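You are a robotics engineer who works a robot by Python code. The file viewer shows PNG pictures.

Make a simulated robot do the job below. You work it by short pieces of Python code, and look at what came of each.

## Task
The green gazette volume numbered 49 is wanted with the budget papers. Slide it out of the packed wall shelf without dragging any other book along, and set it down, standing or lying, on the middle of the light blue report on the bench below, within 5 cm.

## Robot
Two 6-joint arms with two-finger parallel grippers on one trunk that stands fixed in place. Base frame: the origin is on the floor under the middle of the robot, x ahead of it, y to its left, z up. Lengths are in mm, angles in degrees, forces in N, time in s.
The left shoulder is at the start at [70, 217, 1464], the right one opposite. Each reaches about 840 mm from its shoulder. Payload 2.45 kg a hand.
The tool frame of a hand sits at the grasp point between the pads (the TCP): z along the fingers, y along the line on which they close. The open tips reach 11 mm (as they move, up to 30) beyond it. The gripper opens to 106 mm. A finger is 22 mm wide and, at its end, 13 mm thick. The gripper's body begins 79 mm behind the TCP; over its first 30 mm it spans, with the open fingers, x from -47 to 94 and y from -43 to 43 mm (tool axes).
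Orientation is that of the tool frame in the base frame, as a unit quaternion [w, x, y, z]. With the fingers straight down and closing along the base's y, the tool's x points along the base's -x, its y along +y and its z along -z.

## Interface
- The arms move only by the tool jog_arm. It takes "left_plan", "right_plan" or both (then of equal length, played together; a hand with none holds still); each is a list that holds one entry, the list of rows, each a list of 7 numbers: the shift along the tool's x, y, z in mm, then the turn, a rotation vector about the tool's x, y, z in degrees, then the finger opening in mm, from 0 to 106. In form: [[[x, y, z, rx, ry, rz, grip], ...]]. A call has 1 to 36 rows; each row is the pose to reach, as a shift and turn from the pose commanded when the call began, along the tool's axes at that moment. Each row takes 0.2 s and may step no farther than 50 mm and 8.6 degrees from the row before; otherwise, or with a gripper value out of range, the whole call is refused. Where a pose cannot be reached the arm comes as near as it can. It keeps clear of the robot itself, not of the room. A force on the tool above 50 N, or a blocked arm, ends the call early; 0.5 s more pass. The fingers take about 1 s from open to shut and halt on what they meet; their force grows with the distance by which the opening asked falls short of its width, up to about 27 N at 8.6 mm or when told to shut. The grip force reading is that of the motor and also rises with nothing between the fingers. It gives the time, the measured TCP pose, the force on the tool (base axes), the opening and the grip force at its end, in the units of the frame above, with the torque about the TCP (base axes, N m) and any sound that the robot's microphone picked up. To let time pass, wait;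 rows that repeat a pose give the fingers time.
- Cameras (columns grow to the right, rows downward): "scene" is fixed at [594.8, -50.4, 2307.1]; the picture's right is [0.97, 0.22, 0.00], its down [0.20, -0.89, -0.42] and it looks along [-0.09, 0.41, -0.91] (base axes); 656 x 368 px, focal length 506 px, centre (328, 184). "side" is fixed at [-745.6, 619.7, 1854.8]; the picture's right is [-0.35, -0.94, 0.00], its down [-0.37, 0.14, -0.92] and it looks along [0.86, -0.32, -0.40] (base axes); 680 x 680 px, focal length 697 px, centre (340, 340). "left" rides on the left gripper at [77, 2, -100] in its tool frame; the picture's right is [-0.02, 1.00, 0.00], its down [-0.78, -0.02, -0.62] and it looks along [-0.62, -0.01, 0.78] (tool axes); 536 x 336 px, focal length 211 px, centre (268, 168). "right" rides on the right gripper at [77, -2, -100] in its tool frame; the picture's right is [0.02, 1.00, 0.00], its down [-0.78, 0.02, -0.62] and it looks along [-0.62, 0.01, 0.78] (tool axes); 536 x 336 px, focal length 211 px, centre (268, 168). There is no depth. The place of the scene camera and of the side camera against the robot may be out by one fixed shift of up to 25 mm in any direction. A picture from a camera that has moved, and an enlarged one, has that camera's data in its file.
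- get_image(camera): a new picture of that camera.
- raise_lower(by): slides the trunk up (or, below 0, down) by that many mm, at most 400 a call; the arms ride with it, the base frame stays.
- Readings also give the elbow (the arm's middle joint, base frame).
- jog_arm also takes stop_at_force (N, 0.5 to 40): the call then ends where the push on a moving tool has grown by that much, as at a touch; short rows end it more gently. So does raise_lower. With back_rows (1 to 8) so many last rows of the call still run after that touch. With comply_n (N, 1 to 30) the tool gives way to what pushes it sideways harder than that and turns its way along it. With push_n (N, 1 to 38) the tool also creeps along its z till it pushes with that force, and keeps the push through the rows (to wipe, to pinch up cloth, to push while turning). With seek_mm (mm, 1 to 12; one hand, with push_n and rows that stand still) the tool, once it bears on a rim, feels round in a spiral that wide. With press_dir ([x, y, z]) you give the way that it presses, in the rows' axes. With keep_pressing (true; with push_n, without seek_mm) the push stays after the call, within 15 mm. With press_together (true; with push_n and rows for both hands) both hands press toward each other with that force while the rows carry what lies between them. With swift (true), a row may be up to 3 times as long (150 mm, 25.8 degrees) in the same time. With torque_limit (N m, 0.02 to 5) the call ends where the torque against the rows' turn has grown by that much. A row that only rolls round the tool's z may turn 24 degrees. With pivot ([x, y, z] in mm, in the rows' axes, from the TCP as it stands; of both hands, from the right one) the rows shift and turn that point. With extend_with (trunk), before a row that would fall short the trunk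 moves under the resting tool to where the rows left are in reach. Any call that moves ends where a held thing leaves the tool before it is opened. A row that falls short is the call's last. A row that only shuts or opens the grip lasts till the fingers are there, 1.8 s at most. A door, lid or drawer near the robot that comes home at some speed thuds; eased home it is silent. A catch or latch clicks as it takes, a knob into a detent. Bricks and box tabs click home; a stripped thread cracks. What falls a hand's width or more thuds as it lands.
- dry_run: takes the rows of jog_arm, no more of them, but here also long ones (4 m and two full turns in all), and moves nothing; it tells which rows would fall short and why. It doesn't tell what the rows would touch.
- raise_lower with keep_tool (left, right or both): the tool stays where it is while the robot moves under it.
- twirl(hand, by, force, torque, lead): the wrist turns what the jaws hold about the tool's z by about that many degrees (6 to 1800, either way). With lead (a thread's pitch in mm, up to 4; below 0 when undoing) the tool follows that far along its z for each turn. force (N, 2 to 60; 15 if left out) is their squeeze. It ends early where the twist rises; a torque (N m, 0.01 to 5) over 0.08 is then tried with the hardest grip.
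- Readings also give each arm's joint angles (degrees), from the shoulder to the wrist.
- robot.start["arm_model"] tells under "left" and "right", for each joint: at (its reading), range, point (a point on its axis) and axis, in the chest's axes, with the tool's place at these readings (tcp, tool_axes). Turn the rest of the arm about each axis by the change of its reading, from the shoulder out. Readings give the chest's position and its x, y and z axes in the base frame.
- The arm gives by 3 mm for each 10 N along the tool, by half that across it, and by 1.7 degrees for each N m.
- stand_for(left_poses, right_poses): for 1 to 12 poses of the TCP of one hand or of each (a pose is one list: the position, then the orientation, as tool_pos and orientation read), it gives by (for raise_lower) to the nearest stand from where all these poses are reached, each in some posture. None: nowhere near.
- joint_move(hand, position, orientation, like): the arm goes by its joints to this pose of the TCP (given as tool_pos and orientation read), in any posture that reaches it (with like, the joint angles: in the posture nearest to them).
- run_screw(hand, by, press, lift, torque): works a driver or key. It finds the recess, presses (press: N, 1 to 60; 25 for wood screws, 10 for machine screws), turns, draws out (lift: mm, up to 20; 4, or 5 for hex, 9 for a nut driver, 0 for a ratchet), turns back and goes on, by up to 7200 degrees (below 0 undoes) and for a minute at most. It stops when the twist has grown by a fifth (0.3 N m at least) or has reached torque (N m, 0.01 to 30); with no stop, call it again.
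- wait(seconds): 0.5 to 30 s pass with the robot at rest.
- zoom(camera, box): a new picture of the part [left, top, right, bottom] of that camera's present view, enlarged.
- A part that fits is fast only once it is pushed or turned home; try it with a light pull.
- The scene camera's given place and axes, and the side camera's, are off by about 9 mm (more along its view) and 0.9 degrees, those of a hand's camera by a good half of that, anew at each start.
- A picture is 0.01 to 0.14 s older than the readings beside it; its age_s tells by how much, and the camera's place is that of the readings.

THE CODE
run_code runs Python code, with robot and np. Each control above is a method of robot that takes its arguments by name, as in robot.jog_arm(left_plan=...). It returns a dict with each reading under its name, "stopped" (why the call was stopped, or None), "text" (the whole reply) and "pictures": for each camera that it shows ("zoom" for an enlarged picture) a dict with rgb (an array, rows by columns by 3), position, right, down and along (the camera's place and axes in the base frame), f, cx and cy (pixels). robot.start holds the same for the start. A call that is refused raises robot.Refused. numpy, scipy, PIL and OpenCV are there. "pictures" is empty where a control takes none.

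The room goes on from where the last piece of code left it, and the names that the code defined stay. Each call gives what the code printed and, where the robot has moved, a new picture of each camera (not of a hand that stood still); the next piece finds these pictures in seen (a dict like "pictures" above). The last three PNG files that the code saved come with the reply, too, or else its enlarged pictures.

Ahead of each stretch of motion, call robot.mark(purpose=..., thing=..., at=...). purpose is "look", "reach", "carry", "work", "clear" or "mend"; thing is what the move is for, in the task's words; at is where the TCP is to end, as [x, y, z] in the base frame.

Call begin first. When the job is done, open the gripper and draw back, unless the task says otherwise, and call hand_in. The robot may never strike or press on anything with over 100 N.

Request:
begin()

```text
The code runs in /workdir/runs/start0.
clock: 0.0
left_tool_pos: [402.1, 338.4, 1443.6]
left_orientation: [0.0, 0.0, 1.0, -0.001]
left_wrist_force: [-0.1, 0.0, 0.5]
left_torque: [0.01, -0.02, 0.0]
left_opening: 106.1
left_gripper_force: 0.1
left_joint angles: [4.0, 145.3, 0.0, 110.6, 144.3, -76.9, 11.9]
left_elbow: [82.7, 383.9, 1710.0]
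right_tool_pos: [402.4, -336.4, 1445.5]
right_orientation: [0.001, 0.0, 1.0, 0.001]
right_wrist_force: [-0.9, 0.2, 1.0]
right_torque: [-0.02, 0.0, 0.01]
right_opening: 105.9
right_gripper_force: 0.1
right_joint angles: [4.0, 145.6, 0.0, 110.3, 144.7, -77.2, 11.6]
right_elbow: [81.4, -383.8, 1711.8]
trunk travel left (down, up): [-937.0, 3.0]
chest position: [2.5, -0.8, 1463.5]
chest axes: [[1.0, 0.0, -0.002], [0.0, 1.0, 0.0], [0.002, 0.0, 1.0]]
at 0 s; pictures: scene, right, left, side
```

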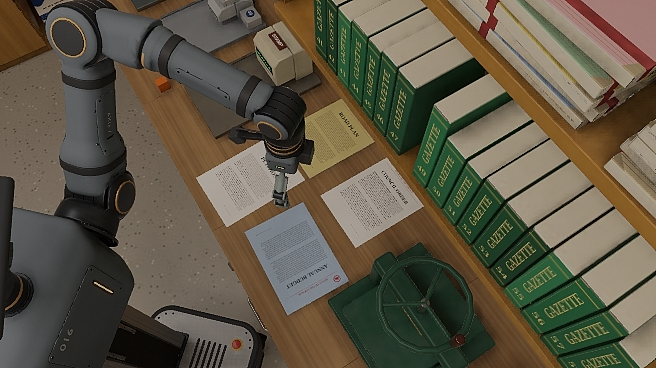

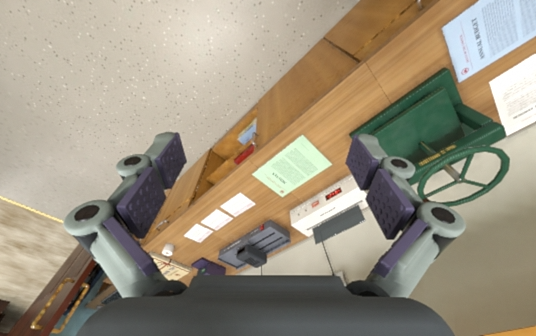

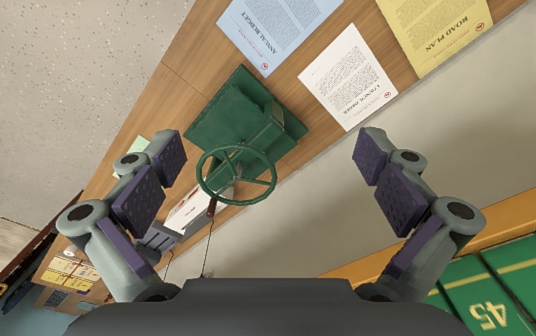

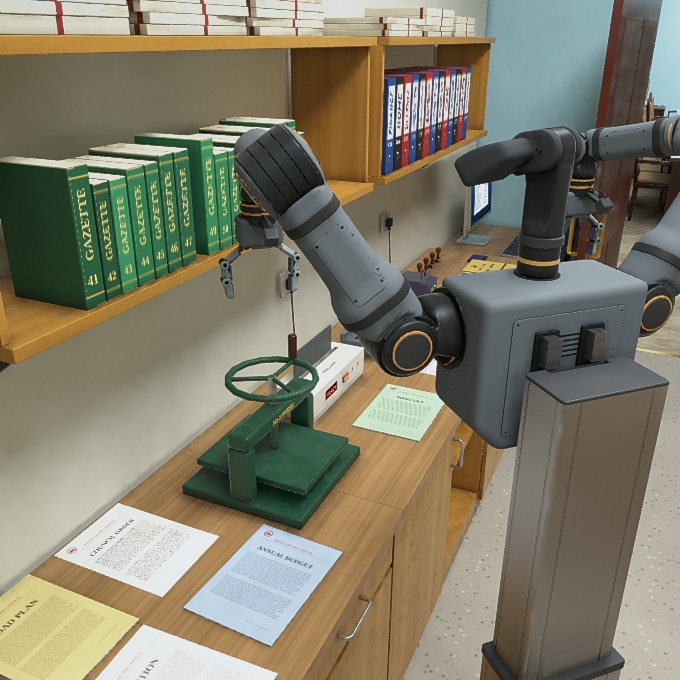

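```python
import numpy as np, json
from PIL import Image
print({k:v for k,v in robot.start.items() if k not in ('pictures','text')})
for k,p in robot.start['pictures'].items():
    print(k,{a:b for a,b in p.items() if a!='rgb'}, p['rgb'].shape)
z1=robot.zoom(camera='scene',box=[390,60,600,300])
z2=robot.zoom(camera='side',box=[130,100,310,290])
z3=robot.zoom(camera='scene',box=[300,0,540,190])
```

```text
{'stopped': None, 'clock': 0.0, 'left_tool_pos': [402.1, 338.4, 1443.6], 'left_orientation': [0.0, 0.0, 1.0, -0.001], 'left_wrist_force': [-0.1, 0.0, 0.5], 'left_torque': [0.01, -0.02, 0.0], 'left_opening': 106.1, 'left_gripper_force': 0.1, 'left_joint angles': [4.0, 145.3, 0.0, 110.6, 144.3, -76.9, 11.9], 'left_elbow': [82.7, 383.9, 1710.0], 'right_tool_pos': [402.4, -336.4, 1445.5], 'right_orientation': [0.001, 0.0, 1.0, 0.001], 'right_wrist_force': [-0.9, 0.2, 1.0], 'right_torque': [-0.02, 0.0, 0.01], 'right_opening': 105.9, 'right_gripper_force': 0.1, 'right_joint angles': [4.0, 145.6, 0.0, 110.3, 144.7, -77.2, 11.6], 'right_elbow': [81.4, -383.8, 1711.8], 'trunk travel left (down, up)': [-937.0, 3.0], 'chest position': [2.5, -0.8, 1463.5], 'chest axes': [[1.0, 0.0, -0.002], [0.0, 1.0, 0.0], [0.002, 0.0, 1.0]], 'arm_model': {'left': {'at': [3.97, 145.27, 0.0, 110.64, 144.28, -76.92, 11.89], 'range': [[-66.0, 170.0], [-23.0, 147.0], [0.0, 0.0], [2.0, 144.0], [-164.0, 164.0], [-115.0, 55.0], [-172.0, 172.0]], 'point': [[67.1, 147.6, 0.6], [67.1, 216.6, 0.6], [61.9, 267.5, 73.8], [79.2, 386.2, 246.7], [186.4, 381.2, 247.2], [395.5, 337.2, 198.4], [395.8, 337.2, 143.4]], 'axis': [[0.0, -1.0, 0.0], [0.9975, 0.0, 0.0713], [0.0, 0.0, 0.0], [0.0406, 0.8219, -0.5682], [-0.9541, 0.2009, 0.2223], [-0.2063, -0.9785, -0.0013], [-0.0043, -0.0004, 1.0]], 'slides': [False, False,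 False, False, False, False, False], 'tcp': [396.5, 337.3, -18.6], 'tool_axes': [[-1.0, 0.0002, -0.0043], [0.0002, 1.0, 0.0004], [0.0043, 0.0004, -1.0]]}, 'right': {'at': [4.0, 145.57, 0.0, 110.34, 144.66, -77.18, 11.63], 'range': [[-66.0, 170.0], [-23.0, 147.0], [0.0, 0.0], [2.0, 144.0], [-164.0, 164.0], [-115.0, 55.0], [-172.0, 172.0]], 'point': [[67.1, -147.7, 0.6], [67.1, -216.7, 0.6], [61.8, -267.2, 74.0], [79.0, -385.0, 247.5], [186.2, -380.4, 248.5], [395.8, -337.3, 200.5], [395.9, -337.3, 145.5]], 'axis': [[0.0, -1.0, 0.0], [-0.9974, 0.0, -0.0717], [0.0, 0.0, 0.0], [-0.0405, 0.8248, 0.5639], [0.9558, 0.1965, -0.2188], [0.2016, -0.9795, 0.0007], [0.0032, 0.0, -1.0]], 'slides': [False, False, False, False, False, False, False], 'tcp': [396.5, -337.3, -16.5], 'tool_axes': [[-1.0, -0.0001, -0.0032], [-0.0001, 1.0, 0.0], [0.0032, 0.0, -1.0]]}}}
scene {'position': array([ 594.8,  -50.4, 2307.1]), 'right': array([0.975 , 0.2223, 0.    ]), 'down': array([ 0.2021, -0.8865, -0.4164]), 'along': array([-0.0925,  0.4059, -0.9092]), 'f': 505.5, 'cx': 328.0, 'cy': 184.0, 'age_s': 0.124} (368, 656, 3)
right {'position': array([ 323.1, -338.2, 1545.1]), 'right': array([-2.210e-02,  9.998e-01, -5.000e-04]), 'down': array([0.7838, 0.0177, 0.6208]), 'along': array([ 0.6207,  0.0134, -0.784 ]), 'f': 210.8, 'cx': 268.0, 'cy': 168.0, 'age_s': 0.049} (336, 536, 3)
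left {'position': array([ 324.6,  340.3, 1542.5]), 'right': array([2.080e-02, 9.998e-01, 4.000e-04]), 'down': array([ 0.7826, -0.0165,  0.6223]), 'along': array([ 0.6221, -0.0127, -0.7828]), 'f': 210.8, 'cx': 268.0, 'cy': 168.0, 'age_s': 0.028} (336, 536, 3)
side {'position': array([-745.6,  619.7, 1854.8]), 'right': array([-0.3486, -0.9373,  0.    ]), 'down': array([-0.3749,  0.1394, -0.9165]), 'along': array([ 0.859 , -0.3195, -0.4   ]), 'f': 696.6, 'cx': 340.0, 'cy': 340.0, 'age_s': 0.07} (680, 680, 3)
at 0 s; pictures: 002_zoom.png, 003_zoom.png, 004_zoom.png
```

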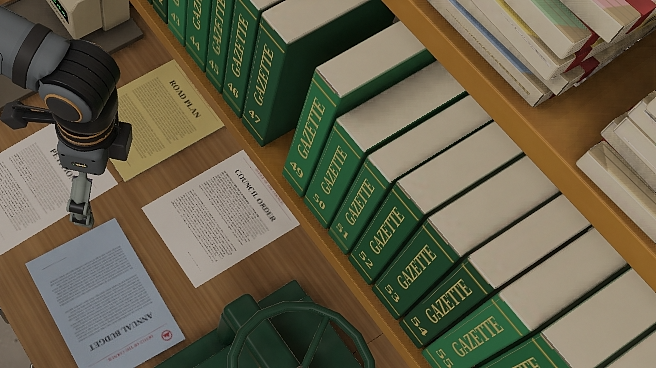

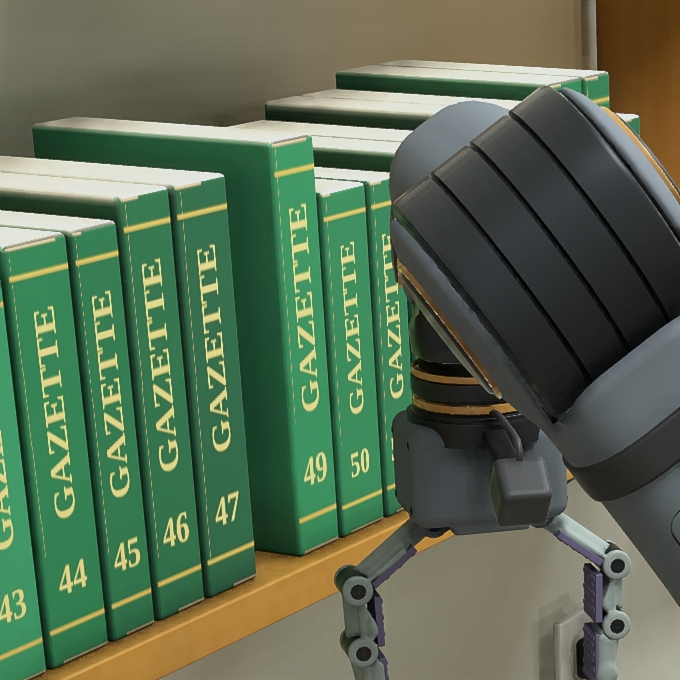

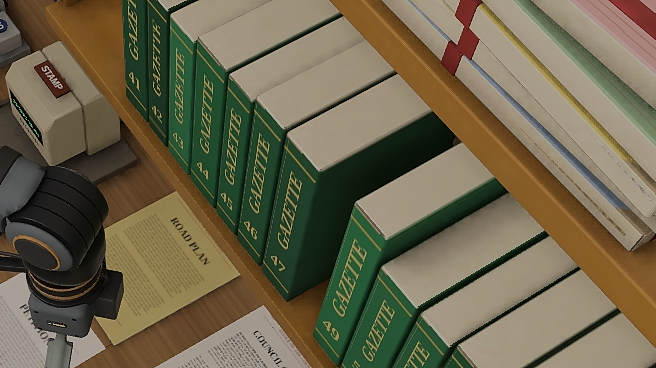

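```python
Z={}
Z['a']=robot.zoom(camera='scene',box=[400,65,530,200])['pictures']['zoom']
Z['b']=robot.zoom(camera='side',box=[125,120,245,270])['pictures']['zoom']
for k,p in Z.items(): print(k,{a:b for a,b in p.items() if a!='rgb'}, p['rgb'].shape)
```

```text
a {'position': array([ 594.8,  -50.4, 2307.1]), 'right': array([0.975 , 0.2223, 0.    ]), 'down': array([ 0.2021, -0.8865, -0.4164]), 'along': array([-0.0925,  0.4059, -0.9092]), 'f': 1378.1, 'cx': -45.5, 'cy': 324.4, 'age_s': 0.124} (368, 656, 3)
b {'position': array([-745.6,  619.7, 1854.8]), 'right': array([-0.3486, -0.9373,  0.    ]), 'down': array([-0.3749,  0.1394, -0.9165]), 'along': array([ 0.859 , -0.3195, -0.4   ]), 'f': 3157.7, 'cx': 1042.7, 'cy': 997.3, 'age_s': 0.07} (680, 680, 3)
at 0 s; pictures: 005_zoom.png, 006_zoom.png
```

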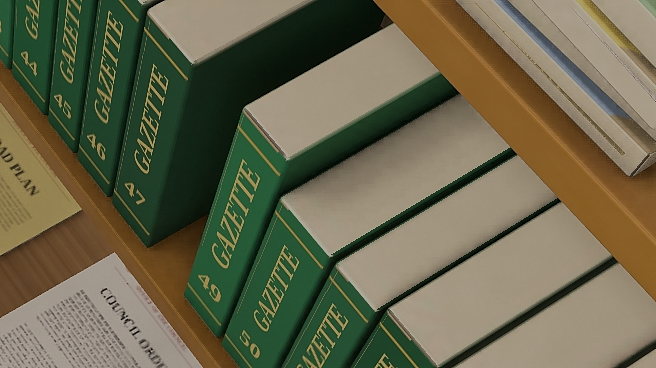

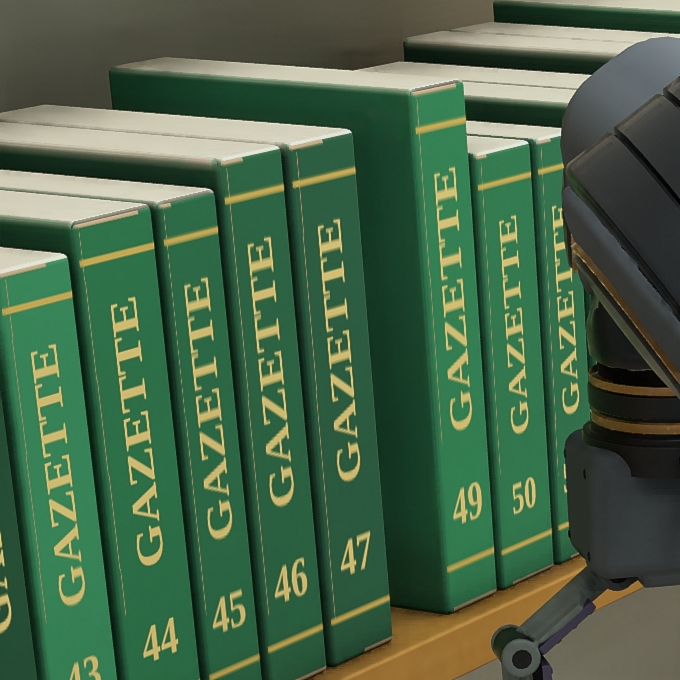

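```python
def ray(p,u,v):
    d=p['along']+p['right']*(u-p['cx'])/p['f']+p['down']*(v-p['cy'])/p['f']
    return np.array(p['position'],float), d/np.linalg.norm(d)
def tri(*obs):
    A=np.zeros((3,3));b=np.zeros(3);rs=[]
    for p,u,v in obs:
        o,d=ray(p,u,v);M=np.eye(3)-np.outer(d,d);A+=M;b+=M@o;rs.append((o,M))
    x=np.linalg.solve(A,b)
    return x,[round(float(np.linalg.norm(M@(x-o))),1) for o,M in rs]
def proj(p,X):
    d=np.array(X,float)-p['position'];z=d@p['along']
    return np.array([p['cx']+p['f']*(d@p['right'])/z,p['cy']+p['f']*(d@p['down'])/z])
def onz(p,u,v,z):
    o,d=ray(p,u,v);return o+d*(z-o[2])/d[2]
np.set_printoptions(precision=1,suppress=True)
a,b=Z['a'],Z['b']
for n,(pa,pb) in {'49tl':((244,106),(411,91)),'49tr':((287,160),(463,81)),'49bl':((184,295),(449,613)),'49br':((219,338),(496,592)),'50tl':((281,198),(470,155)),'50tr':((331,257),(529,141)),'47tr':((193,64),(352,129)),'47br':((149,247),(391,640)),'47tl':((148,10),(289,146))}.items():
    print(n,*tri((a,*pa),(b,*pb)))
S=robot.start['pictures']
for n,(pa,pb) in {'r1':((245,232),(184,607)),'r2':((303,202),(264,524)),'r3':((349,281),(342,551)),'r4':((288,315),(271,646))}.items():
    print(n,*tri((S['scene'],*pa),(S['side'],*pb)))
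Z['c']=robot.zoom(camera='scene',box=[230,185,370,325])['pictures']['zoom']
Z['d']=robot.zoom(camera='side',box=[170,490,360,680])['pictures']['zoom']
Z['e']=robot.zoom(camera='side',box=[0,0,400,400])['pictures']['zoom']
```

```text
49tl [ 654.1  390.9 1672.4] [4.3, 4.3]
49tr [ 681.4  363.1 1671.6] [3.8, 3.8]
49bl [ 656.9  391.  1439.6] [3.3, 3.3]
49br [ 685.5  363.9 1439. ] [3.5, 3.5]
50tl [ 686.   360.7 1638.6] [2.9, 2.9]
50tr [ 716.7  328.6 1639.2] [3.8, 3.8]
47tr [ 623.6  420.9 1661.7] [3.4, 3.4]
47br [ 626.8  422.9 1439. ] [3.6, 3.6]
47tl [ 592.7  451.8 1661.2] [4.0, 4.0]
r1 [258.2 467.9 864.4] [84.3, 84.3]
r2 [382.3 417.4 981.2] [55.0, 55.0]
r3 [524.9 243.8 763.4] [98.9, 98.9]
r4 [413.3 288.4 546.7] [67.4, 67.4]
at 0 s; pictures: 007_zoom.png, 008_zoom.png, 009_zoom.png
```

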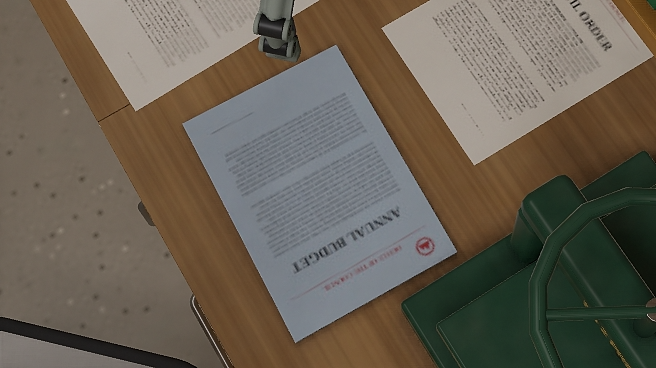

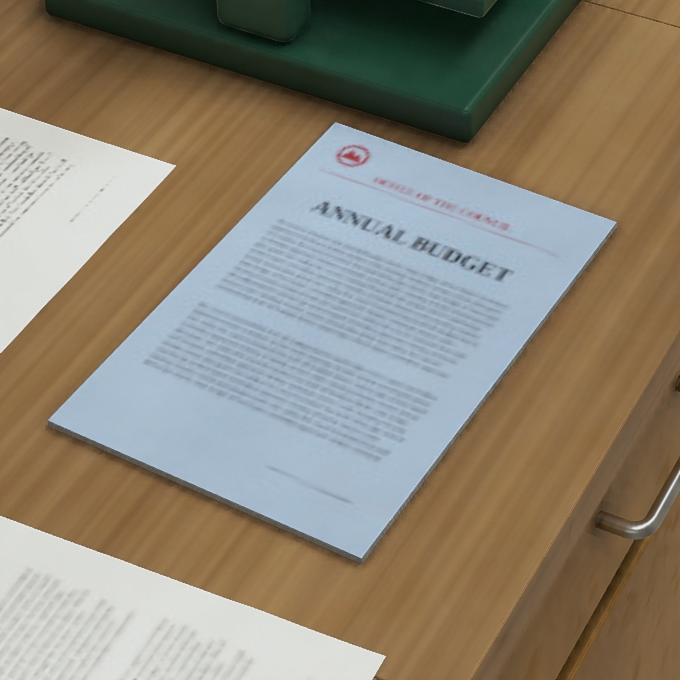

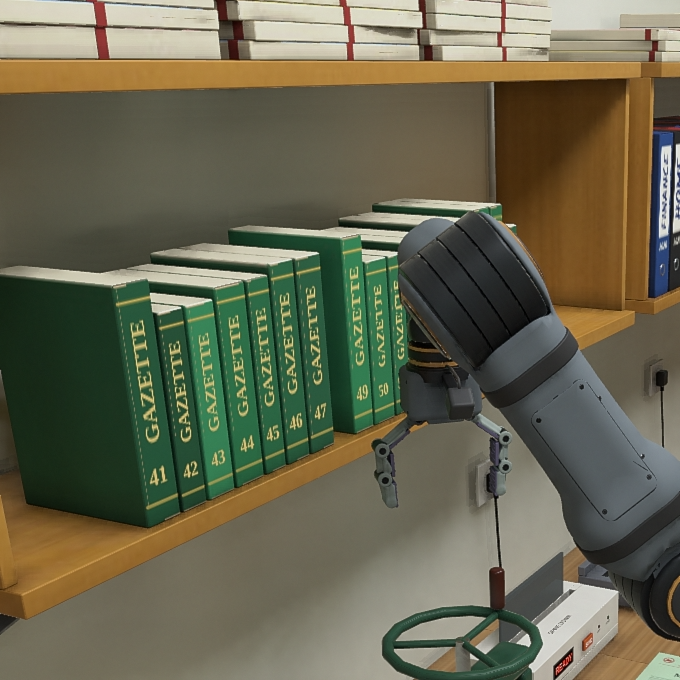

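```python
c,d=Z['c'],Z['d']
R=[]
for n,(pa,pb) in {'logo':((457,254),(336,123)),'tr':((296,343),(616,223)),'bl':((336,45),(48,423)),'br':((182,123),(362,559))}.items():
    x,e=tri((c,*pa),(d,*pb));R.append(x);print(n,x,e)
R=np.array(R);print(R.mean(0),[np.linalg.norm(R[i]-R[j]) for i,j in((0,1),(2,3),(0,2),(1,3))])
# left hand camera
L=S['left']
for n,i,uv in (('logo',0,(265,78)),('tr',1,(216,23))):
    print(n,proj(L,R[i]),uv, onz(L,*uv,R[i][2]))
Rr=S['right']
for i in range(4): print(proj(Rr,R[i]))
# 49 back top corner
print(onz(b,110,68,1672.4),onz(b,165,57,1672))
Z['f']=robot.zoom(camera='left',box=[190,0,370,110])['pictures']['zoom']
Z['g']=robot.zoom(camera='left',box=[376,200,536,336])['pictures']['zoom']
Z['h']=robot.zoom(camera='right',box=[400,0,536,140])['pictures']['zoom']
```

```text
logo [574.8 322.4 791.8] [0.9, 0.9]
tr [419.2 183.  791.5] [1.6, 1.6]
bl [375.5 543.4 791.6] [1.8, 1.8]
br [219.5 402.8 792.9] [2.5, 2.5]
[397.3 362.9 791.9] [np.float64(208.8713862248087), np.float64(209.96819287786565), np.float64(297.64844855251295), np.float64(296.97803141874505)]
logo [264.3  91.2] (265, 78) [530.6 326.1 791.8]
tr [217.4  41.1] (216, 23) [373.4 186.5 791.5]
[450.8  95.9]
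[434.5  45.1]
[560.3  31.5]
[560.7 -42.7]
[ 755.7  502.6 1672.4] [ 790.   475.2 1672. ]
at 0 s; pictures: 010_zoom.png, 011_zoom.png, 012_zoom.png
```

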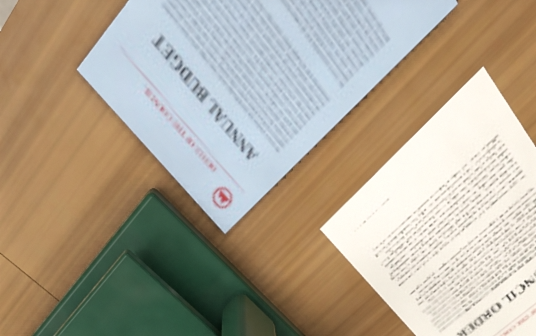

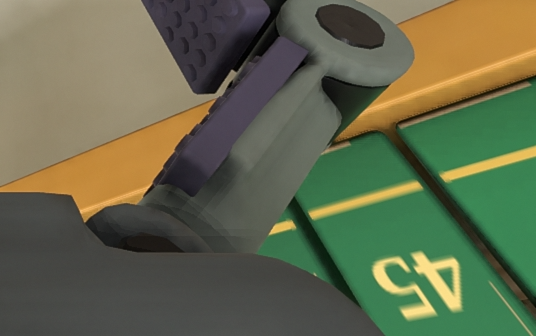

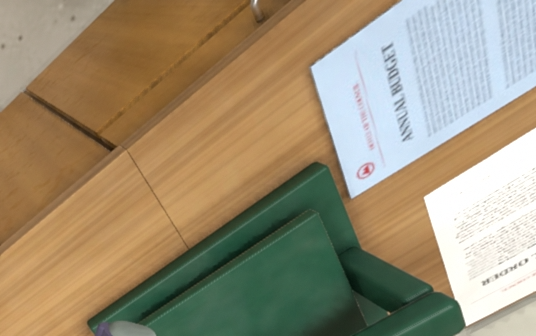

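```python
f,g,h=Z['f'],Z['g'],Z['h']
print('logo',*tri((f,226,234),(h,353,197)))
print('tr',*tri((f,77,69),(h,311,67)))
print('council bl', *tri((f,320,229),(h,424,197)))
print('press corner', *tri((f,153,188),(h,320,163)))
print('fixed council', *tri((c,475,164),(d,176,166)))
Z['i']=robot.zoom(camera='scene',box=[200,90,340,230])['pictures']['zoom']
Z['j']=robot.zoom(camera='side',box=[200,200,320,320])['pictures']['zoom']
def q2R(q):
    w,x,y,z=np.array(q)/np.linalg.norm(q)
    return np.array([[1-2*(y*y+z*z),2*(x*y-w*z),2*(x*z+w*y)],[2*(x*y+w*z),1-2*(x*x+z*z),2*(y*z-w*x)],[2*(x*z-w*y),2*(y*z+w*x),1-2*(x*x+y*y)]])
P=np.array(robot.start['left_tool_pos'])
for k in 'ij':
    print(k,[proj(Z[k],P+np.array([0,s*53,-11])) for s in (-1,1)], proj(Z[k],P))
```

```text
logo [530.5 329.  789.7] [2.5, 2.5]
tr [374.4 185.3 788.3] [0.4, 0.4]
council bl [529.3 436.9 783.9] [2.1, 2.1]
press corner [482.3 251.  796.3] [0.4, 0.4]
fixed council [572.9 431.6 789.6] [2.6, 2.6]
i [array([322. , 285.6]), array([360.4, 158.1])] [340.2 213.8]
j [array([521.9, 511.9]), array([195. , 551.7])] [359.1 498.5]
at 0 s; pictures: 013_zoom.png, 014_zoom.png
```

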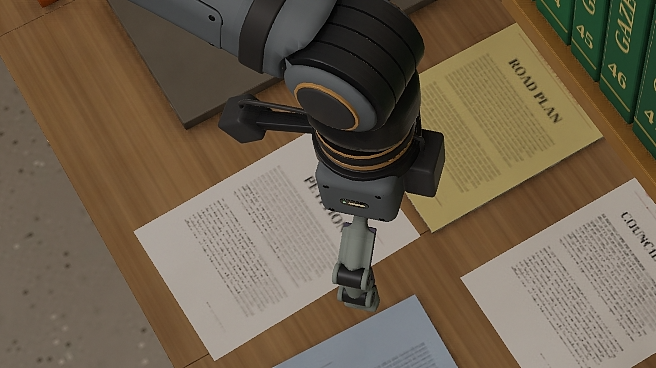

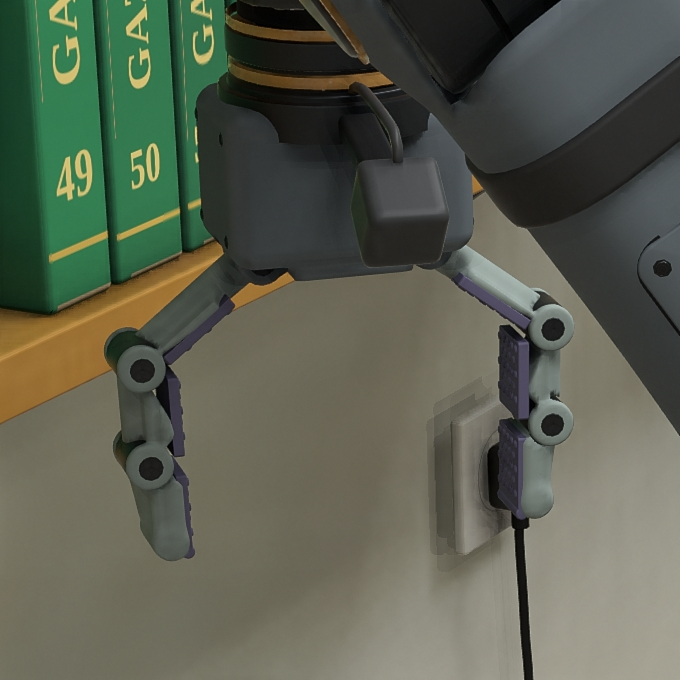

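```python
Z['k']=robot.zoom(camera='side',box=[60,230,180,350])['pictures']['zoom']
Z['l']=robot.zoom(camera='scene',box=[330,40,440,160])['pictures']['zoom']
Z['m']=robot.zoom(camera='scene',box=[245,150,325,220])['pictures']['zoom']
```

```text
at 0 s; pictures: 015_zoom.png, 016_zoom.png, 017_zoom.png
```

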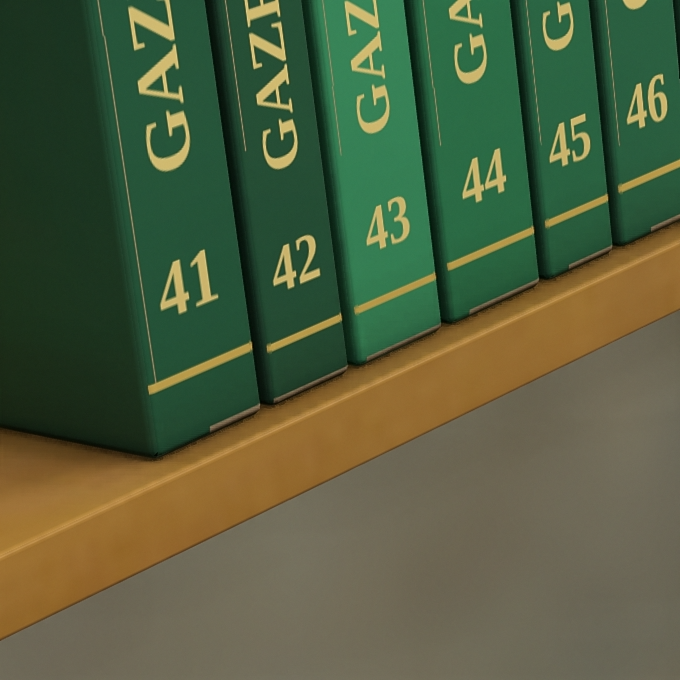

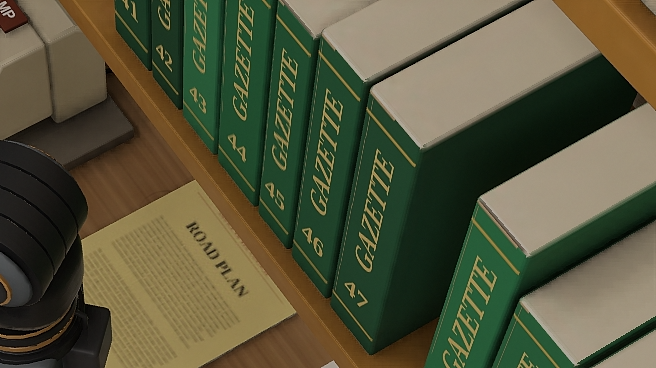

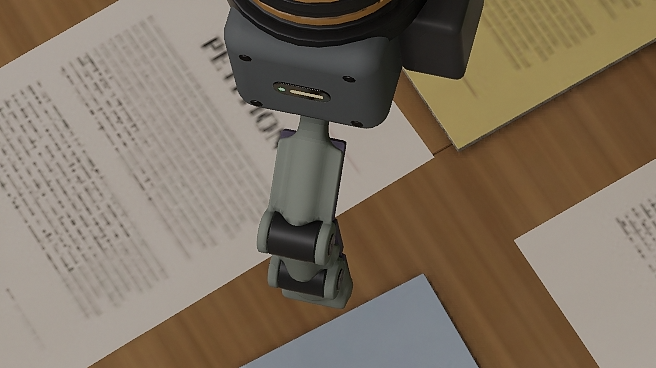

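```python
from scipy.optimize import least_squares
from scipy.spatial.transform import Rotation as Rot
def camname(p):
    pos=np.array(p['position'])
    if np.linalg.norm(pos-S['scene']['position'])<1: return 'scene'
    if np.linalg.norm(pos-S['side']['position'])<1: return 'side'
    return p.get('hand') or ('left' if pos[1]>0 else 'right')
CN=['scene','side','left','right']
def corr(p,th):
    n=camname(p);i=CN.index(n);t=th[3+6*i:6+6*i];r=th[6+6*i:9+6*i]
    B=np.array([p['right'],p['down'],p['along']]).T
    B2=B@Rot.from_rotvec(np.radians(r)).as_matrix()
    pos=np.array(p['position'])+B@t+(th[:3] if i<2 else 0)
    q=dict(p);q.update(position=pos,right=B2[:,0],down=B2[:,1],along=B2[:,2]);return q
k,l,m,j=Z['k'],Z['l'],Z['m'],Z['j']
OBS={
 'logo':[(c,457,254),(d,336,123),(f,226,234),(h,353,197)],
 'rtr':[(c,296,343),(d,616,223),(f,77,69),(h,311,67)],
 'rbl':[(c,336,45),(d,48,423)],'rbr':[(c,182,123),(d,362,559)],
 'council':[(c,475,164),(d,176,166),(f,320,229),(h,424,197)],
 'council2':[(c,382,27),(f,483,66)],
 '45gl':[(k,546,224),(g,422,185),(l,263,186)],
 '45gr':[(k,607,198),(g,310,216),(l,292,226)],
 '44gr':[(k,533,231),(g,442,178),(l,259,181)],
 '49tl':[(a,244,106),(b,411,91)],'49tr':[(a,287,160),(b,463,81)],'49bl':[(a,184,295),(b,449,613)],'49br':[(a,219,338),(b,496,592)],
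 '50tl':[(a,281,198),(b,470,155)],'50tr':[(a,331,257),(b,529,141)],'47tr':[(a,193,64),(b,352,129)],'47br':[(a,149,247),(b,391,640)],'47tl':[(a,148,10),(b,289,146)],
}
KNOWN=[(P+[0,-53,-11],(j,510,518),2.5),(P+[0,53,-11],(j,188,558),2.5),(P+[0,-62,-9],(m,320,302),3)]
def BA(extra=None):
    names=list(OBS);X0=np.array([tri(*OBS[n])[0] for n in names])
    sig=np.r_[[12]*3,[4,4,8],[.55]*3,[4,4,8],[.55]*3,[2.5,2.5,4],[.3]*3,[2.5,2.5,4],[.3]*3]
    def res(v):
        th=v[:27];X=v[27:].reshape(-1,3);r=list(th/sig)
        for n,x in zip(names,X):
            for p,u,w in OBS[n]:
                s=0.5*p['f']/S[camname(p)]['f']+0.5
                r+=list((proj(corr(p,th),x)-[u,w])/s)
        for x,(p,u,w),s in KNOWN:
            q=corr(p,th);dist=np.linalg.norm(x-q['position'])
            r+=list((proj(q,x)-[u,w])*dist/p['f']/s)
        if extra: r+=list(extra(dict(zip(names,X))))
        return np.array(r)
    o=least_squares(res,np.r_[np.zeros(27),X0.ravel()])
    cov=np.linalg.inv(o.jac.T@o.jac);sd=np.sqrt(np.diag(cov))[27:].reshape(-1,3)
    return o.x[:27],dict(zip(names,o.x[27:].reshape(-1,3))),dict(zip(names,sd)),o
def ex(X):
    return [(X['49tl']-X['49bl'])[0]/1.5,(X['49tl']-X['49bl'])[1]/1.5,(X['47tr']-X['47br'])[0]/1.5,(X['47tr']-X['47br'])[1]/1.5,(X['logo'][2]-X['rbr'][2])/1,(X['rtr'][2]-X['rbl'][2])/1]
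th,X,SD,o=BA(ex)
print(o.cost,th[:3],th[3:].reshape(4,6))
for n in X: print(n,X[n],SD[n])
```

```text
27.97240410143673 [-21.5   4.6   9.5] [[ -1.9   2.2  12.2  -0.1  -0.7  -0.2]
 [ -1.3  -3.8 -12.   -0.2   0.2  -0.3]
 [ -0.8   2.9  -3.   -0.4  -0.1  -0.3]
 [  0.6   1.7  -0.1  -0.3   0.1   0.4]]
logo [534.4 323.5 804.5] [3.3 2.7 5.5]
rtr [380.7 182.8 803.3] [2.8 2.6 5.3]
rbl [336.  542.8 803.3] [3.4 3.2 5.3]
rbr [182.  402.  804.4] [3.1 2.8 5.4]
council [532.9 430.9 800.3] [3.5 2.9 5.9]
council2 [383.8 581.  794.5] [ 3.3  7.  17.6]
45gl [ 501.4  514.2 1467.8] [2.5 2.  1.9]
45gr [ 525.7  490.7 1467.4] [2.6 1.9 1.9]
44gr [ 497.9  518.7 1467.1] [2.5 2.  1.9]
49tl [ 620.8  393.2 1680. ] [2.8 2.  2.5]
49tr [ 647.6  365.6 1679.4] [2.9 2.1 2.5]
49bl [ 621.2  393.  1448.4] [2.8 1.9 2.4]
49br [ 649.7  365.9 1447.9] [2.9 1.9 2.4]
50tl [ 651.9  363.1 1646.5] [2.9 2.  2.5]
50tr [ 682.4  331.4 1647.4] [3.1 2.1 2.6]
47tr [ 590.5  423.4 1669. ] [2.7 2.  2.4]
47br [ 591.1  424.2 1447.9] [2.7 1.9 2.3]
47tl [ 559.5  453.9 1668.4] [2.8 2.1 2.4]
at 0 s; pictures: none, as the robot has not moved
```

```python
e=Z['e']
def plane(p,uv1,uv2):
    q=corr(p,th);o,d1=ray(q,*uv1);_,d2=ray(q,*uv2);n=np.cross(d1,d2);return n/np.linalg.norm(n),o
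n_=np.array([1,1,0])/2**.5;t_=np.array([-1,1,0])/2**.5
O=(X['49tl']+X['49tr'])/2
def loc(x): return np.array([(x-O)@n_,(x-O)@t_,x[2]])
def line(pl1,pl2,t=0):
    A=np.array([pl1[0],pl2[0],t_]);bb=np.array([pl1[0]@pl1[1],pl2[0]@pl2[1],t_@O+t]);return np.linalg.solve(A,bb)
for t in (-200,0,200):
    print('upper shelf bottom edge',loc(line(plane(e,(0,93),(627,78)),plane(a,(375,0),(656,296)),t)))
    print('upper shelf top edge',loc(line(plane(e,(0,63),(627,62)),plane(a,(420,0),(656,236)),t)))
    print('lower shelf top edge',loc(line(plane(k,(0,553),(680,249)),plane(l,(100,50),(370,368)),t)))
for n in X: print(n,loc(X[n]))
print(loc(onz(corr(b,th),110,68,1680)),loc(onz(corr(b,th),165,57,1680)))
RC=(X['logo']+X['rtr']+X['rbl']+X['rbr'])/4;print('report',RC,loc(RC))
def R2q(R):
    x,y,z,w=Rot.from_matrix(R).as_quat();return [float(v) for v in (w,x,y,z)]
def ori(yaw,pitch):
    y,p=np.radians([yaw,pitch]);z=np.array([np.cos(y)*np.cos(p),np.sin(y)*np.cos(p),-np.sin(p)]);yy=np.array([-np.sin(y),np.cos(y),0]);return np.array([np.cross(yy,z),yy,z]).T
def W(n,t,z): return np.array([*(O+n*n_+t*t_)[:2],z])
for pitch in (15,25,35):
    q=R2q(ori(45,pitch))
    print(pitch,robot.stand_for(left_poses=[[*W(s,0,1675).tolist(),*q] for s in (55,-40,-130)])['text'])
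    print(pitch,robot.stand_for(left_poses=[[*RC[:2].tolist(),1030,*q]])['text'])
```

```text
upper shelf bottom edge [  -8.8 -200.  1840.5]
upper shelf top edge [  -7.8 -200.  1863.4]
lower shelf top edge [  19.  -200.  1423.8]
upper shelf bottom edge [ -12.5    0.  1841.3]
upper shelf top edge [ -15.    -0.  1863.6]
lower shelf top edge [   3.6   -0.  1434.6]
upper shelf bottom edge [ -16.3  200.  1842.2]
upper shelf top edge [ -22.1  200.  1863.9]
lower shelf top edge [ -11.8  200.  1445.4]
logo [-110.1   31.   804.5]
rtr [-318.3   40.2  803.3]
rbl [-95.3 326.4 803.3]
rbr [-303.8  335.7  804.4]
council [-35.2 108.1 800.3]
council2 [-34.5 319.5 794.5]
45gl [   1.4  189.2 1467.8]
45gr [   1.9  155.4 1467.4]
44gr [   2.1  194.9 1467.1]
49tl [   0.3   19.3 1680. ]
49tr [  -0.3  -19.3 1679.4]
49bl [   0.4   18.8 1448.4]
49br [   1.5  -20.5 1447.9]
50tl [   0.9  -24.1 1646.5]
50tr [   0.1  -68.  1647.4]
47tr [   0.2   62.  1669. ]
47br [   1.2   62.2 1447.9]
47tl [  -0.2  105.5 1668.4]
[ 160.1   21.  1680. ] [ 162.4  -19.8 1680. ]
report [358.3 362.8 803.9] [-206.9  183.3  803.9]
15 by: 0.0
15 by: 0.0
25 by: 0.0
25 by: 0.0
35 by: None
35 by: 0.0
at 0 s; pictures: scene, side
```

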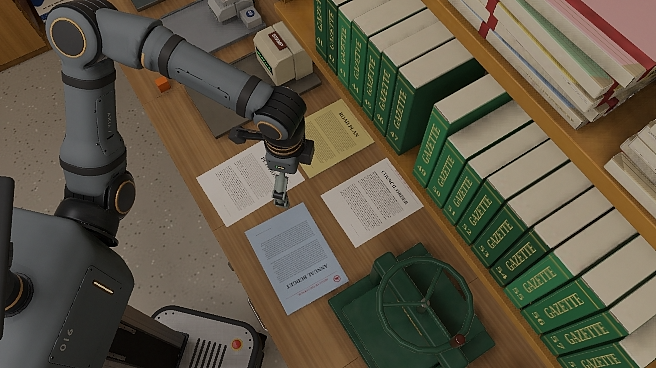

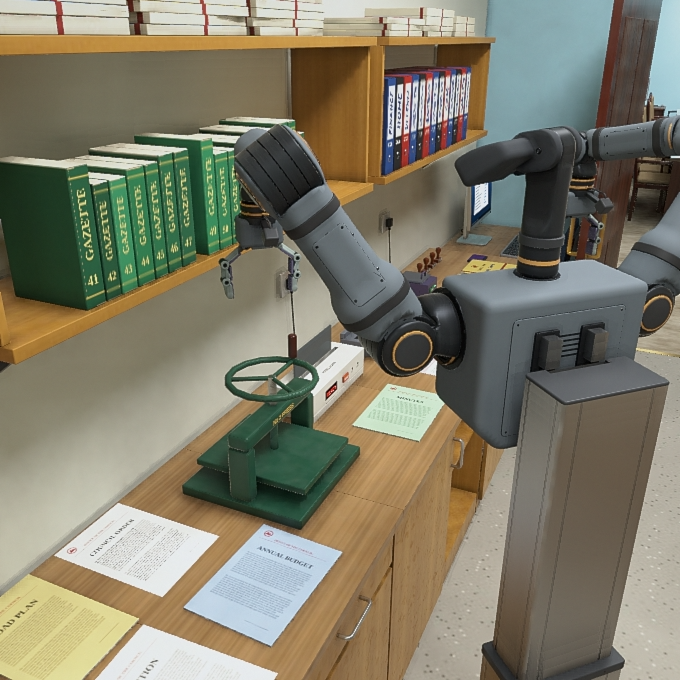

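```python
AM=robot.start['arm_model']['left']
at=np.array(AM['at']);rng=np.array(AM['range']);pts=np.array(AM['point']);axs=np.array(AM['axis'])
CH=np.array(robot.start['chest position']);CA=np.array(robot.start['chest axes']).T
def fk(q,dz=0):
    R=np.eye(3);T=np.zeros(3);out=[]
    for i in range(7):
        out.append(R@pts[i]+T)
        if i==2: continue
        Ri=Rot.from_rotvec(axs[i]/np.linalg.norm(axs[i])*np.radians(q[i]-at[i])).as_matrix()
        T=R@(pts[i]-Ri@pts[i])+T;R=R@Ri
    tcp=R@np.array(AM['tcp'])+T;Rt=R@np.array(AM['tool_axes']).T
    B=lambda x:CA@x+CH+[0,0,dz]
    return B(tcp),CA@Rt,[B(x) for x in out]
idx=[0,1,3,4,5,6]
def ik(p,R,q0,dz=0):
    def full(v): q=np.zeros(7);q[idx]=v;return q
    def r(v):
        pp,RR,_=fk(full(v),dz);return np.r_[pp-p,200*Rot.from_matrix(RR@R.T).as_rotvec()]
    o=least_squares(r,np.clip(np.array(q0)[idx],rng[idx,0]+.01,rng[idx,1]-.01),bounds=(rng[idx,0],rng[idx,1]))
    return full(o.x),np.linalg.norm(o.fun)
print(fk(at)[0])
rs=np.random.RandomState(0)
def allsol(p,R,dz=0):
    sols=[]
    for _ in range(40):
        q,er=ik(p,R,rs.uniform(rng[:,0],rng[:,1]),dz)
        if er<1 and not any(np.abs(q-s).max()<2 for s in sols): sols.append(q)
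    return sols
for name,p,R,dz in [('grasp',W(55,0,1675),ori(45,25),0),('pre',W(-60,0,1690),ori(45,25),0),('out',W(-140,0,1675),ori(45,25),0),('place',np.r_[RC[:2],1030],ori(45,25),0),('place',np.r_[RC[:2],1030],ori(45,25),-300)]:
    print(name,dz)
    for s in allsol(p,R,dz): 
        J=fk(s,dz)[2];print('  ',s,'elbow',J[3],loc(J[3]),'wrist',J[5],loc(J[5]))
```

```text
[ 399.   336.5 1444.1]
grasp 0
   [ 89.6   7.8   0.   63.7 -33.3 -93.1  15.8] elbow [ 364.7  256.1 1491.7] [-277.7  103.4 1491.7] wrist [ 534.   279.2 1766.7] [-141.7   -0.  1766.7]
pre 0
   [  85.3   -2.9    0.    84.8  -45.1 -108.     7.5] elbow [ 368.3  200.7 1469.2] [-314.4   61.7 1469.2] wrist [ 452.7  197.9 1781.6] [-256.7   -0.  1781.6]
out 0
   [  80.4  -15.4    0.    98.1  -60.3 -112.2   -0.3] elbow [ 357.5  136.9 1445.3] [-367.1   24.2 1445.3] wrist [ 396.1  141.3 1766.6] [-336.7   -0.  1766.6]
place 0
   [-38.3   2.6   0.  117.3 116.3  45.9 -99.1] elbow [ -91.5  229.1 1212.3] [-619.4  406.8 1212.3] wrist [ 219.3  223.6 1121.7] [-403.6  183.2 1121.7]
   [-38.3   2.6   0.  117.3 -63.7 -45.8  80.9] elbow [ -91.5  229.  1212.3] [-619.5  406.8 1212.3] wrist [ 219.2  223.7 1121.7] [-403.6  183.4 1121.7]
place -300
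at 0 s; pictures: none, as the robot has not moved
```

```python
for pitch in (0,10,20,25,30):
    for nn in (55,-60,-150,-200):
        print(pitch,nn,[np.round(s).tolist() for s in allsol(W(nn,0,1675),ori(45,pitch))])
def show(qa,qb,N=12):
    pa=fk(qa)[0];pb=fk(qb)[0];u=(pb-pa)/np.linalg.norm(pb-pa)
    for s in np.linspace(0,1,N+1):
        q=qa+(qb-qa)*s;p,R,J=fk(q);dv=p-pa;dev=np.linalg.norm(dv-u*np.clip(dv@u,0,np.linalg.norm(pb-pa)))
        print(round(s,2),q,'tcp',p,'loc',loc(p),'dev',round(dev),'z',np.round(R[:,2],2).tolist(),'wr',loc(J[5]))
qpre=allsol(W(-100,0,1690),ori(45,20))[0]
show(at,qpre)
```

```text
0 55 [[71.0, 8.0, 0.0, 84.0, -40.0, -72.0, 18.0]]
0 -60 [[65.0, -8.0, 0.0, 105.0, -53.0, -81.0, 6.0]]
0 -150 []
0 -200 []
10 55 [[78.0, 8.0, 0.0, 78.0, -37.0, -82.0, 16.0]]
10 -60 [[72.0, -6.0, 0.0, 99.0, -50.0, -93.0, 6.0]]
10 -150 []
10 -200 []
20 55 [[85.0, 8.0, 0.0, 69.0, -35.0, -90.0, 15.0]]
20 -60 [[79.0, -4.0, 0.0, 92.0, -47.0, -103.0, 7.0]]
20 -150 [[77.0, -20.0, 0.0, 103.0, -65.0, -106.0, -2.0]]
20 -200 []
25 55 [[90.0, 8.0, 0.0, 64.0, -33.0, -93.0, 16.0]]
25 -60 [[82.0, -3.0, 0.0, 88.0, -45.0, -108.0, 7.0]]
25 -150 [[80.0, -17.0, 0.0, 99.0, -62.0, -112.0, -1.0]]
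25 -200 []
30 55 [[94.0, 8.0, 0.0, 57.0, -32.0, -96.0, 16.0]]
30 -60 [[86.0, -2.0, 0.0, 83.0, -43.0, -112.0, 9.0]]
30 -150 []
30 -200 []
0.0 [  4.  145.3   0.  110.6 144.3 -76.9  11.9] tcp [ 399.   336.5 1444.1] loc [-196.7  136.  1444.1] dev 0 z [0.0, 0.0, -1.0] wr [-197.2  136.3 1661.1]
0.08 [ 10.4 132.3   0.  109.3 127.8 -79.3  11.1] tcp [ 414.8  390.3 1456.7] loc [-147.4  162.8 1456.7] dev 56 z [0.16, 0.06, -0.99] wr [-180.3  177.7 1670.7]
0.17 [ 16.7 119.4   0.  108.  111.3 -81.8  10.4] tcp [ 435.7  438.3 1465.1] loc [ -98.7  182.  1465.1] dev 107 z [0.31, 0.12, -0.94] wr [-164.4  211.6 1669.8]
0.25 [ 23.1 106.5   0.  106.7  94.7 -84.2   9.6] tcp [ 460.9  478.4 1471.6] loc [ -52.6  192.5 1471.6] dev 151 z [0.45, 0.18, -0.87] wr [-149.4  234.7 1661.1]
0.33 [ 29.5  93.6   0.  105.3  78.2 -86.6   8.9] tcp [ 489.4  508.6 1478.3] loc [ -11.1  193.7 1478.3] dev 187 z [0.57, 0.24, -0.78] wr [-135.8  244.4 1648.5]
0.42 [ 35.9  80.6   0.  104.   61.7 -89.1   8.1] tcp [ 519.5  527.3 1487.1] loc [  23.4  185.7 1487.1] dev 214 z [0.66, 0.31, -0.69] wr [-124.8  239.7 1636.2]
0.5 [ 42.3  67.7   0.  102.7  45.2 -91.5   7.4] tcp [ 549.3  533.1 1499.5] loc [  48.6  168.8 1499.5] dev 228 z [0.71, 0.37, -0.59] wr [-118.1  221.2 1628.1]
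0.58 [ 48.7  54.8   0.  101.4  28.7 -93.9   6.6] tcp [ 576.5  525.4 1516.9] loc [  62.4  144.  1516.9] dev 229 z [0.74, 0.44, -0.51] wr [-118.3  190.8 1627.7]
0.67 [ 55.   41.9   0.  100.1  12.2 -96.4   5.9] tcp [ 598.2  503.8 1540.4] loc [  62.5  113.4 1540.4] dev 216 z [0.75, 0.5, -0.45] wr [-127.8  151.8 1637.2]
0.75 [ 61.4  28.9   0.   98.7  -4.4 -98.8   5.1] tcp [ 611.2  469.3 1570.5] loc [  47.3   79.8 1570.5] dev 186 z [0.73, 0.55, -0.4] wr [-149.5  108.3 1657.5]
0.83 [  67.8   16.     0.    97.4  -20.9 -101.2    4.4] tcp [ 611.9  423.3 1606.8] loc [  15.3   46.8 1606.8] dev 140 z [0.71, 0.59, -0.37] wr [-185.4   65.3 1687.4]
0.92 [  74.2    3.1    0.    96.1  -37.4 -103.6    3.6] tcp [ 596.9  368.7 1647.6] loc [ -34.    18.8 1647.6] dev 78 z [0.69, 0.63, -0.35] wr [-236.8   27.7 1724.3]
1.0 [  80.6   -9.9    0.    94.8  -53.9 -106.1    2.9] tcp [ 563.5  308.7 1690. ] loc [-100.    0. 1690.] dev 0 z [0.66, 0.66, -0.34] wr [-303.9   -0.  1764.2]
at 0 s; pictures: none, as the robot has not moved
```

```python
HP=np.array([[sx*14,sy*80,z] for sx in(-1,1) for sy in(-1,1) for z in(-40,15)]+[[x,sy*43,z] for x in(-70,100) for sy in(-1,1) for z in(-79,-140)],float)
def nmax(q):
    p,R,J=fk(q);H=(R@HP.T).T+p
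    return max(((H-O)@n_).max(),(J[5]-O)@n_+60,(J[3]-O)@n_+70)
PITCH=22
qpre=allsol(W(-75,0,1680),ori(45,PITCH))[0];print(qpre,nmax(qpre))
def seg(qa,qb,N=10):
    Q=[qa+(qb-qa)*s for s in np.linspace(0,1,N+1)];F=[fk(q) for q in Q]
    Pp=np.array([f_[0] for f_ in F]);L=np.linalg.norm(np.diff(Pp,axis=0),axis=1).sum()
    A=sum(np.degrees(Rot.from_matrix(F[i][1].T@F[i+1][1]).magnitude()) for i in range(N))
    nm=[max((((f_[1]@HP.T).T+f_[0]-O)@n_).max(),(f_[2][5]-O)@n_+60) for f_ in F]
    u=Pp[-1]-Pp[0];ll=np.linalg.norm(u);u=u/ll;dv=Pp-Pp[0];dev=np.linalg.norm(dv-np.outer(np.clip(dv@u,0,ll),u),axis=1).max()
    return L,A,np.array(nm),dev,min(Pp[0,2],Pp[-1,2])-Pp[:,2].min()
def cost(v):
    q=np.zeros(7);q[idx]=v
    L1,A1,n1,d1,s1=seg(at,q);L2,A2,n2,d2,s2=seg(q,qpre)
    return L1+L2+3*(A1+A2)+10*np.maximum(n1+75,0).sum()+10*np.maximum(n2+50,0).sum()+5*max(d1-150,0)+10*max(s1-25,0)+10*max(q[1]-35,0)
from scipy.optimize import minimize
import time;t0=time.time()
for v0 in ([50,20,105,0,-100,0],[70,-5,110,-20,-105,20]):
    o=minimize(cost,v0,method='Powell',bounds=[(lo+6,hi-6) for lo,hi in rng[idx]],options=dict(maxfev=1200,xtol=.5,ftol=1e-3))
    q=np.zeros(7);q[idx]=o.x;print(o.fun,q,seg(at,q),seg(q,qpre),time.time()-t0)
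```

```text
[  80.8   -5.7    0.    91.6  -48.9 -106.4    5.5] -55.847530853587365
8637.997564275433 [-52.7 -11.8   0.   96.1 -80.8 -94.6 -61.7] (np.float64(952.0268761030321), np.float64(125.834929764728), array([-116.9,  -59.8,   -7.1,   21.9,   23.3,   -4.2,  -58.7, -133.4,
       -221.1, -312.4, -397.3]), np.float64(300.3115609282146), np.float64(43.564016734043435)) (np.float64(1133.7685716713977), np.float64(183.36109649524423), array([-397.3, -321.1, -247. , -176.3, -116.2,  -68.9,  -35.7,  -17.7,
        -15.2,  -28.1,  -55.8]), np.float64(278.6244427283194), np.float64(13.607602476961233)) 1.7817859649658203
1364.3324834297214 [   7.7  -15.8    0.   135.   -15.7 -108.9   42. ] (np.float64(428.2015930049238), np.float64(83.99466842268384), array([-116.9,  -96.1,  -83.4,  -78. ,  -75.8,  -81.9,  -96. , -117.5,
       -146.7, -178.4, -208.7]), np.float64(133.44842078183817), np.float64(25.933102749050022)) (np.float64(510.9756759681683), np.float64(54.61339389935924), array([-208.7, -189.4, -164.6, -134.8, -108.8,  -87.1,  -70.2,  -58.5,
        -52.1,  -51.2,  -55.8]), np.float64(74.52661812260371), np.float64(0.0)) 8.681416034698486
at 0 s; pictures: none, as the robot has not moved
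```

```python
def cost2(v):
    q=np.zeros(7);q[idx]=v
    L1,A1,n1,d1,s1=seg(at,q);L2,A2,n2,d2,s2=seg(q,qpre)
    J=fk(q)[2]
    return L1+L2+3*(A1+A2)+10*np.maximum(n1+70,0).sum()+10*np.maximum(n2+50,0).sum()+5*max(d1-160,0)+10*max(s1-30,0)+10*max(q[1]-35,0)+10*max(-q[1]+0,0)
best=[]
for v0 in ([8,5,130,-15,-108,42],[25,15,125,-15,-108,42],[40,5,125,-40,-105,10],[15,25,120,10,-105,40]):
    o=minimize(cost2,v0,method='Nelder-Mead',bounds=[(lo+6,hi-6) for lo,hi in rng[idx]],options=dict(maxfev=700,initial_simplex=np.array([v0]+[np.array(v0)+8*e_ for e_ in np.eye(6)*[1,1,-1,1,1,1]],float)))
    q=np.zeros(7);q[idx]=o.x;best.append((o.fun,q));print(round(o.fun),q,seg(at,q)[2],seg(at,q)[3:],seg(q,qpre)[2])
qs=min(best,key=lambda x:x[0])[1]
show(at,qs,8);show(qs,qpre,8)
```

```text
1284 [  11.4   -0.3    0.   137.9  -13.1 -109.    63.4] [-116.9  -97.6  -84.   -76.4  -70.9  -71.7  -80.1  -96.2 -119.9 -148.5
 -148.6] (np.float64(114.01856365617634), np.float64(30.000499271708804)) [-148.6 -126.5 -106.8  -89.5  -75.   -63.5  -55.1  -50.   -47.   -48.9
  -55.8]
1281 [  11.4   -0.3    0.   138.   -13.6 -109.    62.5] [-116.9  -97.6  -83.9  -76.3  -70.   -70.7  -78.9  -94.8 -118.5 -148.2
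 -148.4] (np.float64(113.473239087981), np.float64(29.999994283475417)) [-148.4 -126.4 -106.7  -89.4  -75.   -63.5  -55.1  -50.   -47.   -48.9
  -55.8]
1032 [  59.1   16.8    0.   138.    22.9 -108.9   51.4] [-116.9 -107.7 -100.5  -87.   -76.   -70.   -71.2  -80.8  -99.1 -125.3
 -158. ] (np.float64(79.81333530375105), np.float64(29.99993693299757)) [-158.  -132.5 -110.   -90.9  -75.2  -63.2  -54.8  -50.   -48.7  -50.7
  -55.8]
1289 [  12.5   -0.4    0.   136.9  -12.3 -109.    65.2] [-116.9  -97.3  -83.   -74.9  -70.   -70.6  -79.   -95.1 -119.2 -144.9
 -145.7] (np.float64(116.43141368059386), np.float64(29.99945864354686)) [-145.7 -124.2 -104.9  -88.2  -74.1  -63.   -54.9  -50.   -47.   -48.9
  -55.8]
0.0 [  4.  145.3   0.  110.6 144.3 -76.9  11.9] tcp [ 399.   336.5 1444.1] loc [-196.7  136.  1444.1] dev 0 z [0.0, 0.0, -1.0] wr [-197.2  136.3 1661.1]
0.12 [ 10.9 129.2   0.  114.1 129.1 -80.9  16.8] tcp [ 393.9  364.2 1430.9] loc [-180.7  159.2 1430.9] dev 31 z [0.08, -0.01, -1.0] wr [-192.   172.3 1647.2]
0.25 [ 17.8 113.2   0.  117.5 113.9 -84.9  21.8] tcp [ 405.8  374.9 1417.4] loc [-164.7  158.3 1417.4] dev 47 z [0.2, -0.01, -0.98] wr [-194.2  190.5 1629.9]
0.38 [ 24.7  97.1   0.  120.9  98.7 -88.9  26.7] tcp [ 431.8  368.4 1413.3] loc [-150.9  135.3 1413.3] dev 55 z [0.36, -0.02, -0.93] wr [-203.6  193.2 1615.7]
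0.5 [ 31.5  81.1   0.  124.3  83.6 -92.9  31.6] tcp [ 464.8  346.8 1426.5] loc [-142.8   96.7 1426.5] dev 69 z [0.54, -0.03, -0.84] wr [-220.5  185.1 1608.9]
0.62 [ 38.4  65.    0.  127.7  68.4 -96.9  36.6] tcp [ 494.7  314.6 1460.4] loc [-144.5   52.8 1460.4] dev 81 z [0.72, -0.06, -0.69] wr [-245.   172.2 1611.1]
0.75 [  45.3   48.9    0.   131.2   53.2 -100.9   41.5] tcp [ 511.5  277.7 1512.4] loc [-158.7   14.9 1512.4] dev 75 z [0.86, -0.09, -0.5] wr [-276.8  160.3 1621.7]
0.88 [  52.2   32.9    0.   134.6   38.  -104.9   46.4] tcp [ 508.7  242.6 1574.5] loc [-185.4   -8.  1574.5] dev 46 z [0.95, -0.11, -0.29] wr [-314.8  154.4 1637.8]
1.0 [  59.1   16.8    0.   138.    22.9 -108.9   51.4] tcp [ 485.5  213.8 1636. ] loc [-222.2  -12.  1636. ] dev 0 z [0.99, -0.11, -0.09] wr [-356.7  157.3 1655.2]
0.0 [  59.1   16.8    0.   138.    22.9 -108.9   51.4] tcp [ 485.5  213.8 1636. ] loc [-222.2  -12.  1636. ] dev 0 z [0.99, -0.11, -0.09] wr [-356.7  157.3 1655.2]
0.12 [  61.8   14.     0.   132.2   13.9 -108.6   45.6] tcp [ 509.8  240.  1649.5] loc [-186.6  -10.6 1649.5] dev 3 z [1.0, -0.0, -0.1] wr [-338.7  142.6 1670.9]
0.25 [  64.5   11.2    0.   126.4    4.9 -108.2   39.9] tcp [ 530.8  263.7 1658.4] loc [-154.9   -8.7 1658.4] dev 3 z [0.99, 0.1, -0.13] wr [-322.2  126.7 1685.9]
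0.38 [  67.2    8.4    0.   120.6   -4.  -107.9   34.2] tcp [ 548.5  284.2 1663.8] loc [-127.9   -6.7 1663.8] dev 2 z [0.96, 0.21, -0.17] wr [-307.8  109.2 1700.2]
0.5 [  69.9    5.6    0.   114.8  -13.  -107.6   28.4] tcp [ 562.5  301.  1666.8] loc [-106.2   -4.8 1666.8] dev 4 z [0.93, 0.31, -0.22] wr [-295.6   90.2 1713.7]
0.62 [  72.7    2.7    0.   109.   -22.  -107.3   22.7] tcp [ 572.8  313.6 1668.8] loc [ -90.    -3.2 1668.8] dev 7 z [0.88, 0.4, -0.27] wr [-286.    69.6 1726.6]
0.75 [  75.4   -0.1    0.   103.2  -31.  -107.    17. ] tcp [ 579.3  322.  1670.9] loc [ -79.4   -1.8 1670.9] dev 8 z [0.81, 0.49, -0.31] wr [-279.5   47.6 1738.9]
0.88 [  78.1   -2.9    0.    97.4  -39.9 -106.7   11.2] tcp [ 582.1  326.2 1674.3] loc [ -74.5   -0.8 1674.3] dev 6 z [0.74, 0.58, -0.35] wr [-276.1   24.3 1750.4]
1.0 [  80.8   -5.7    0.    91.6  -48.9 -106.4    5.5] tcp [ 581.2  326.4 1680. ] loc [ -75.   -0. 1680.] dev 0 z [0.66, 0.66, -0.37] wr [-276.2   -0.  1761.2]
at 0 s; pictures: none, as the robot has not moved
```

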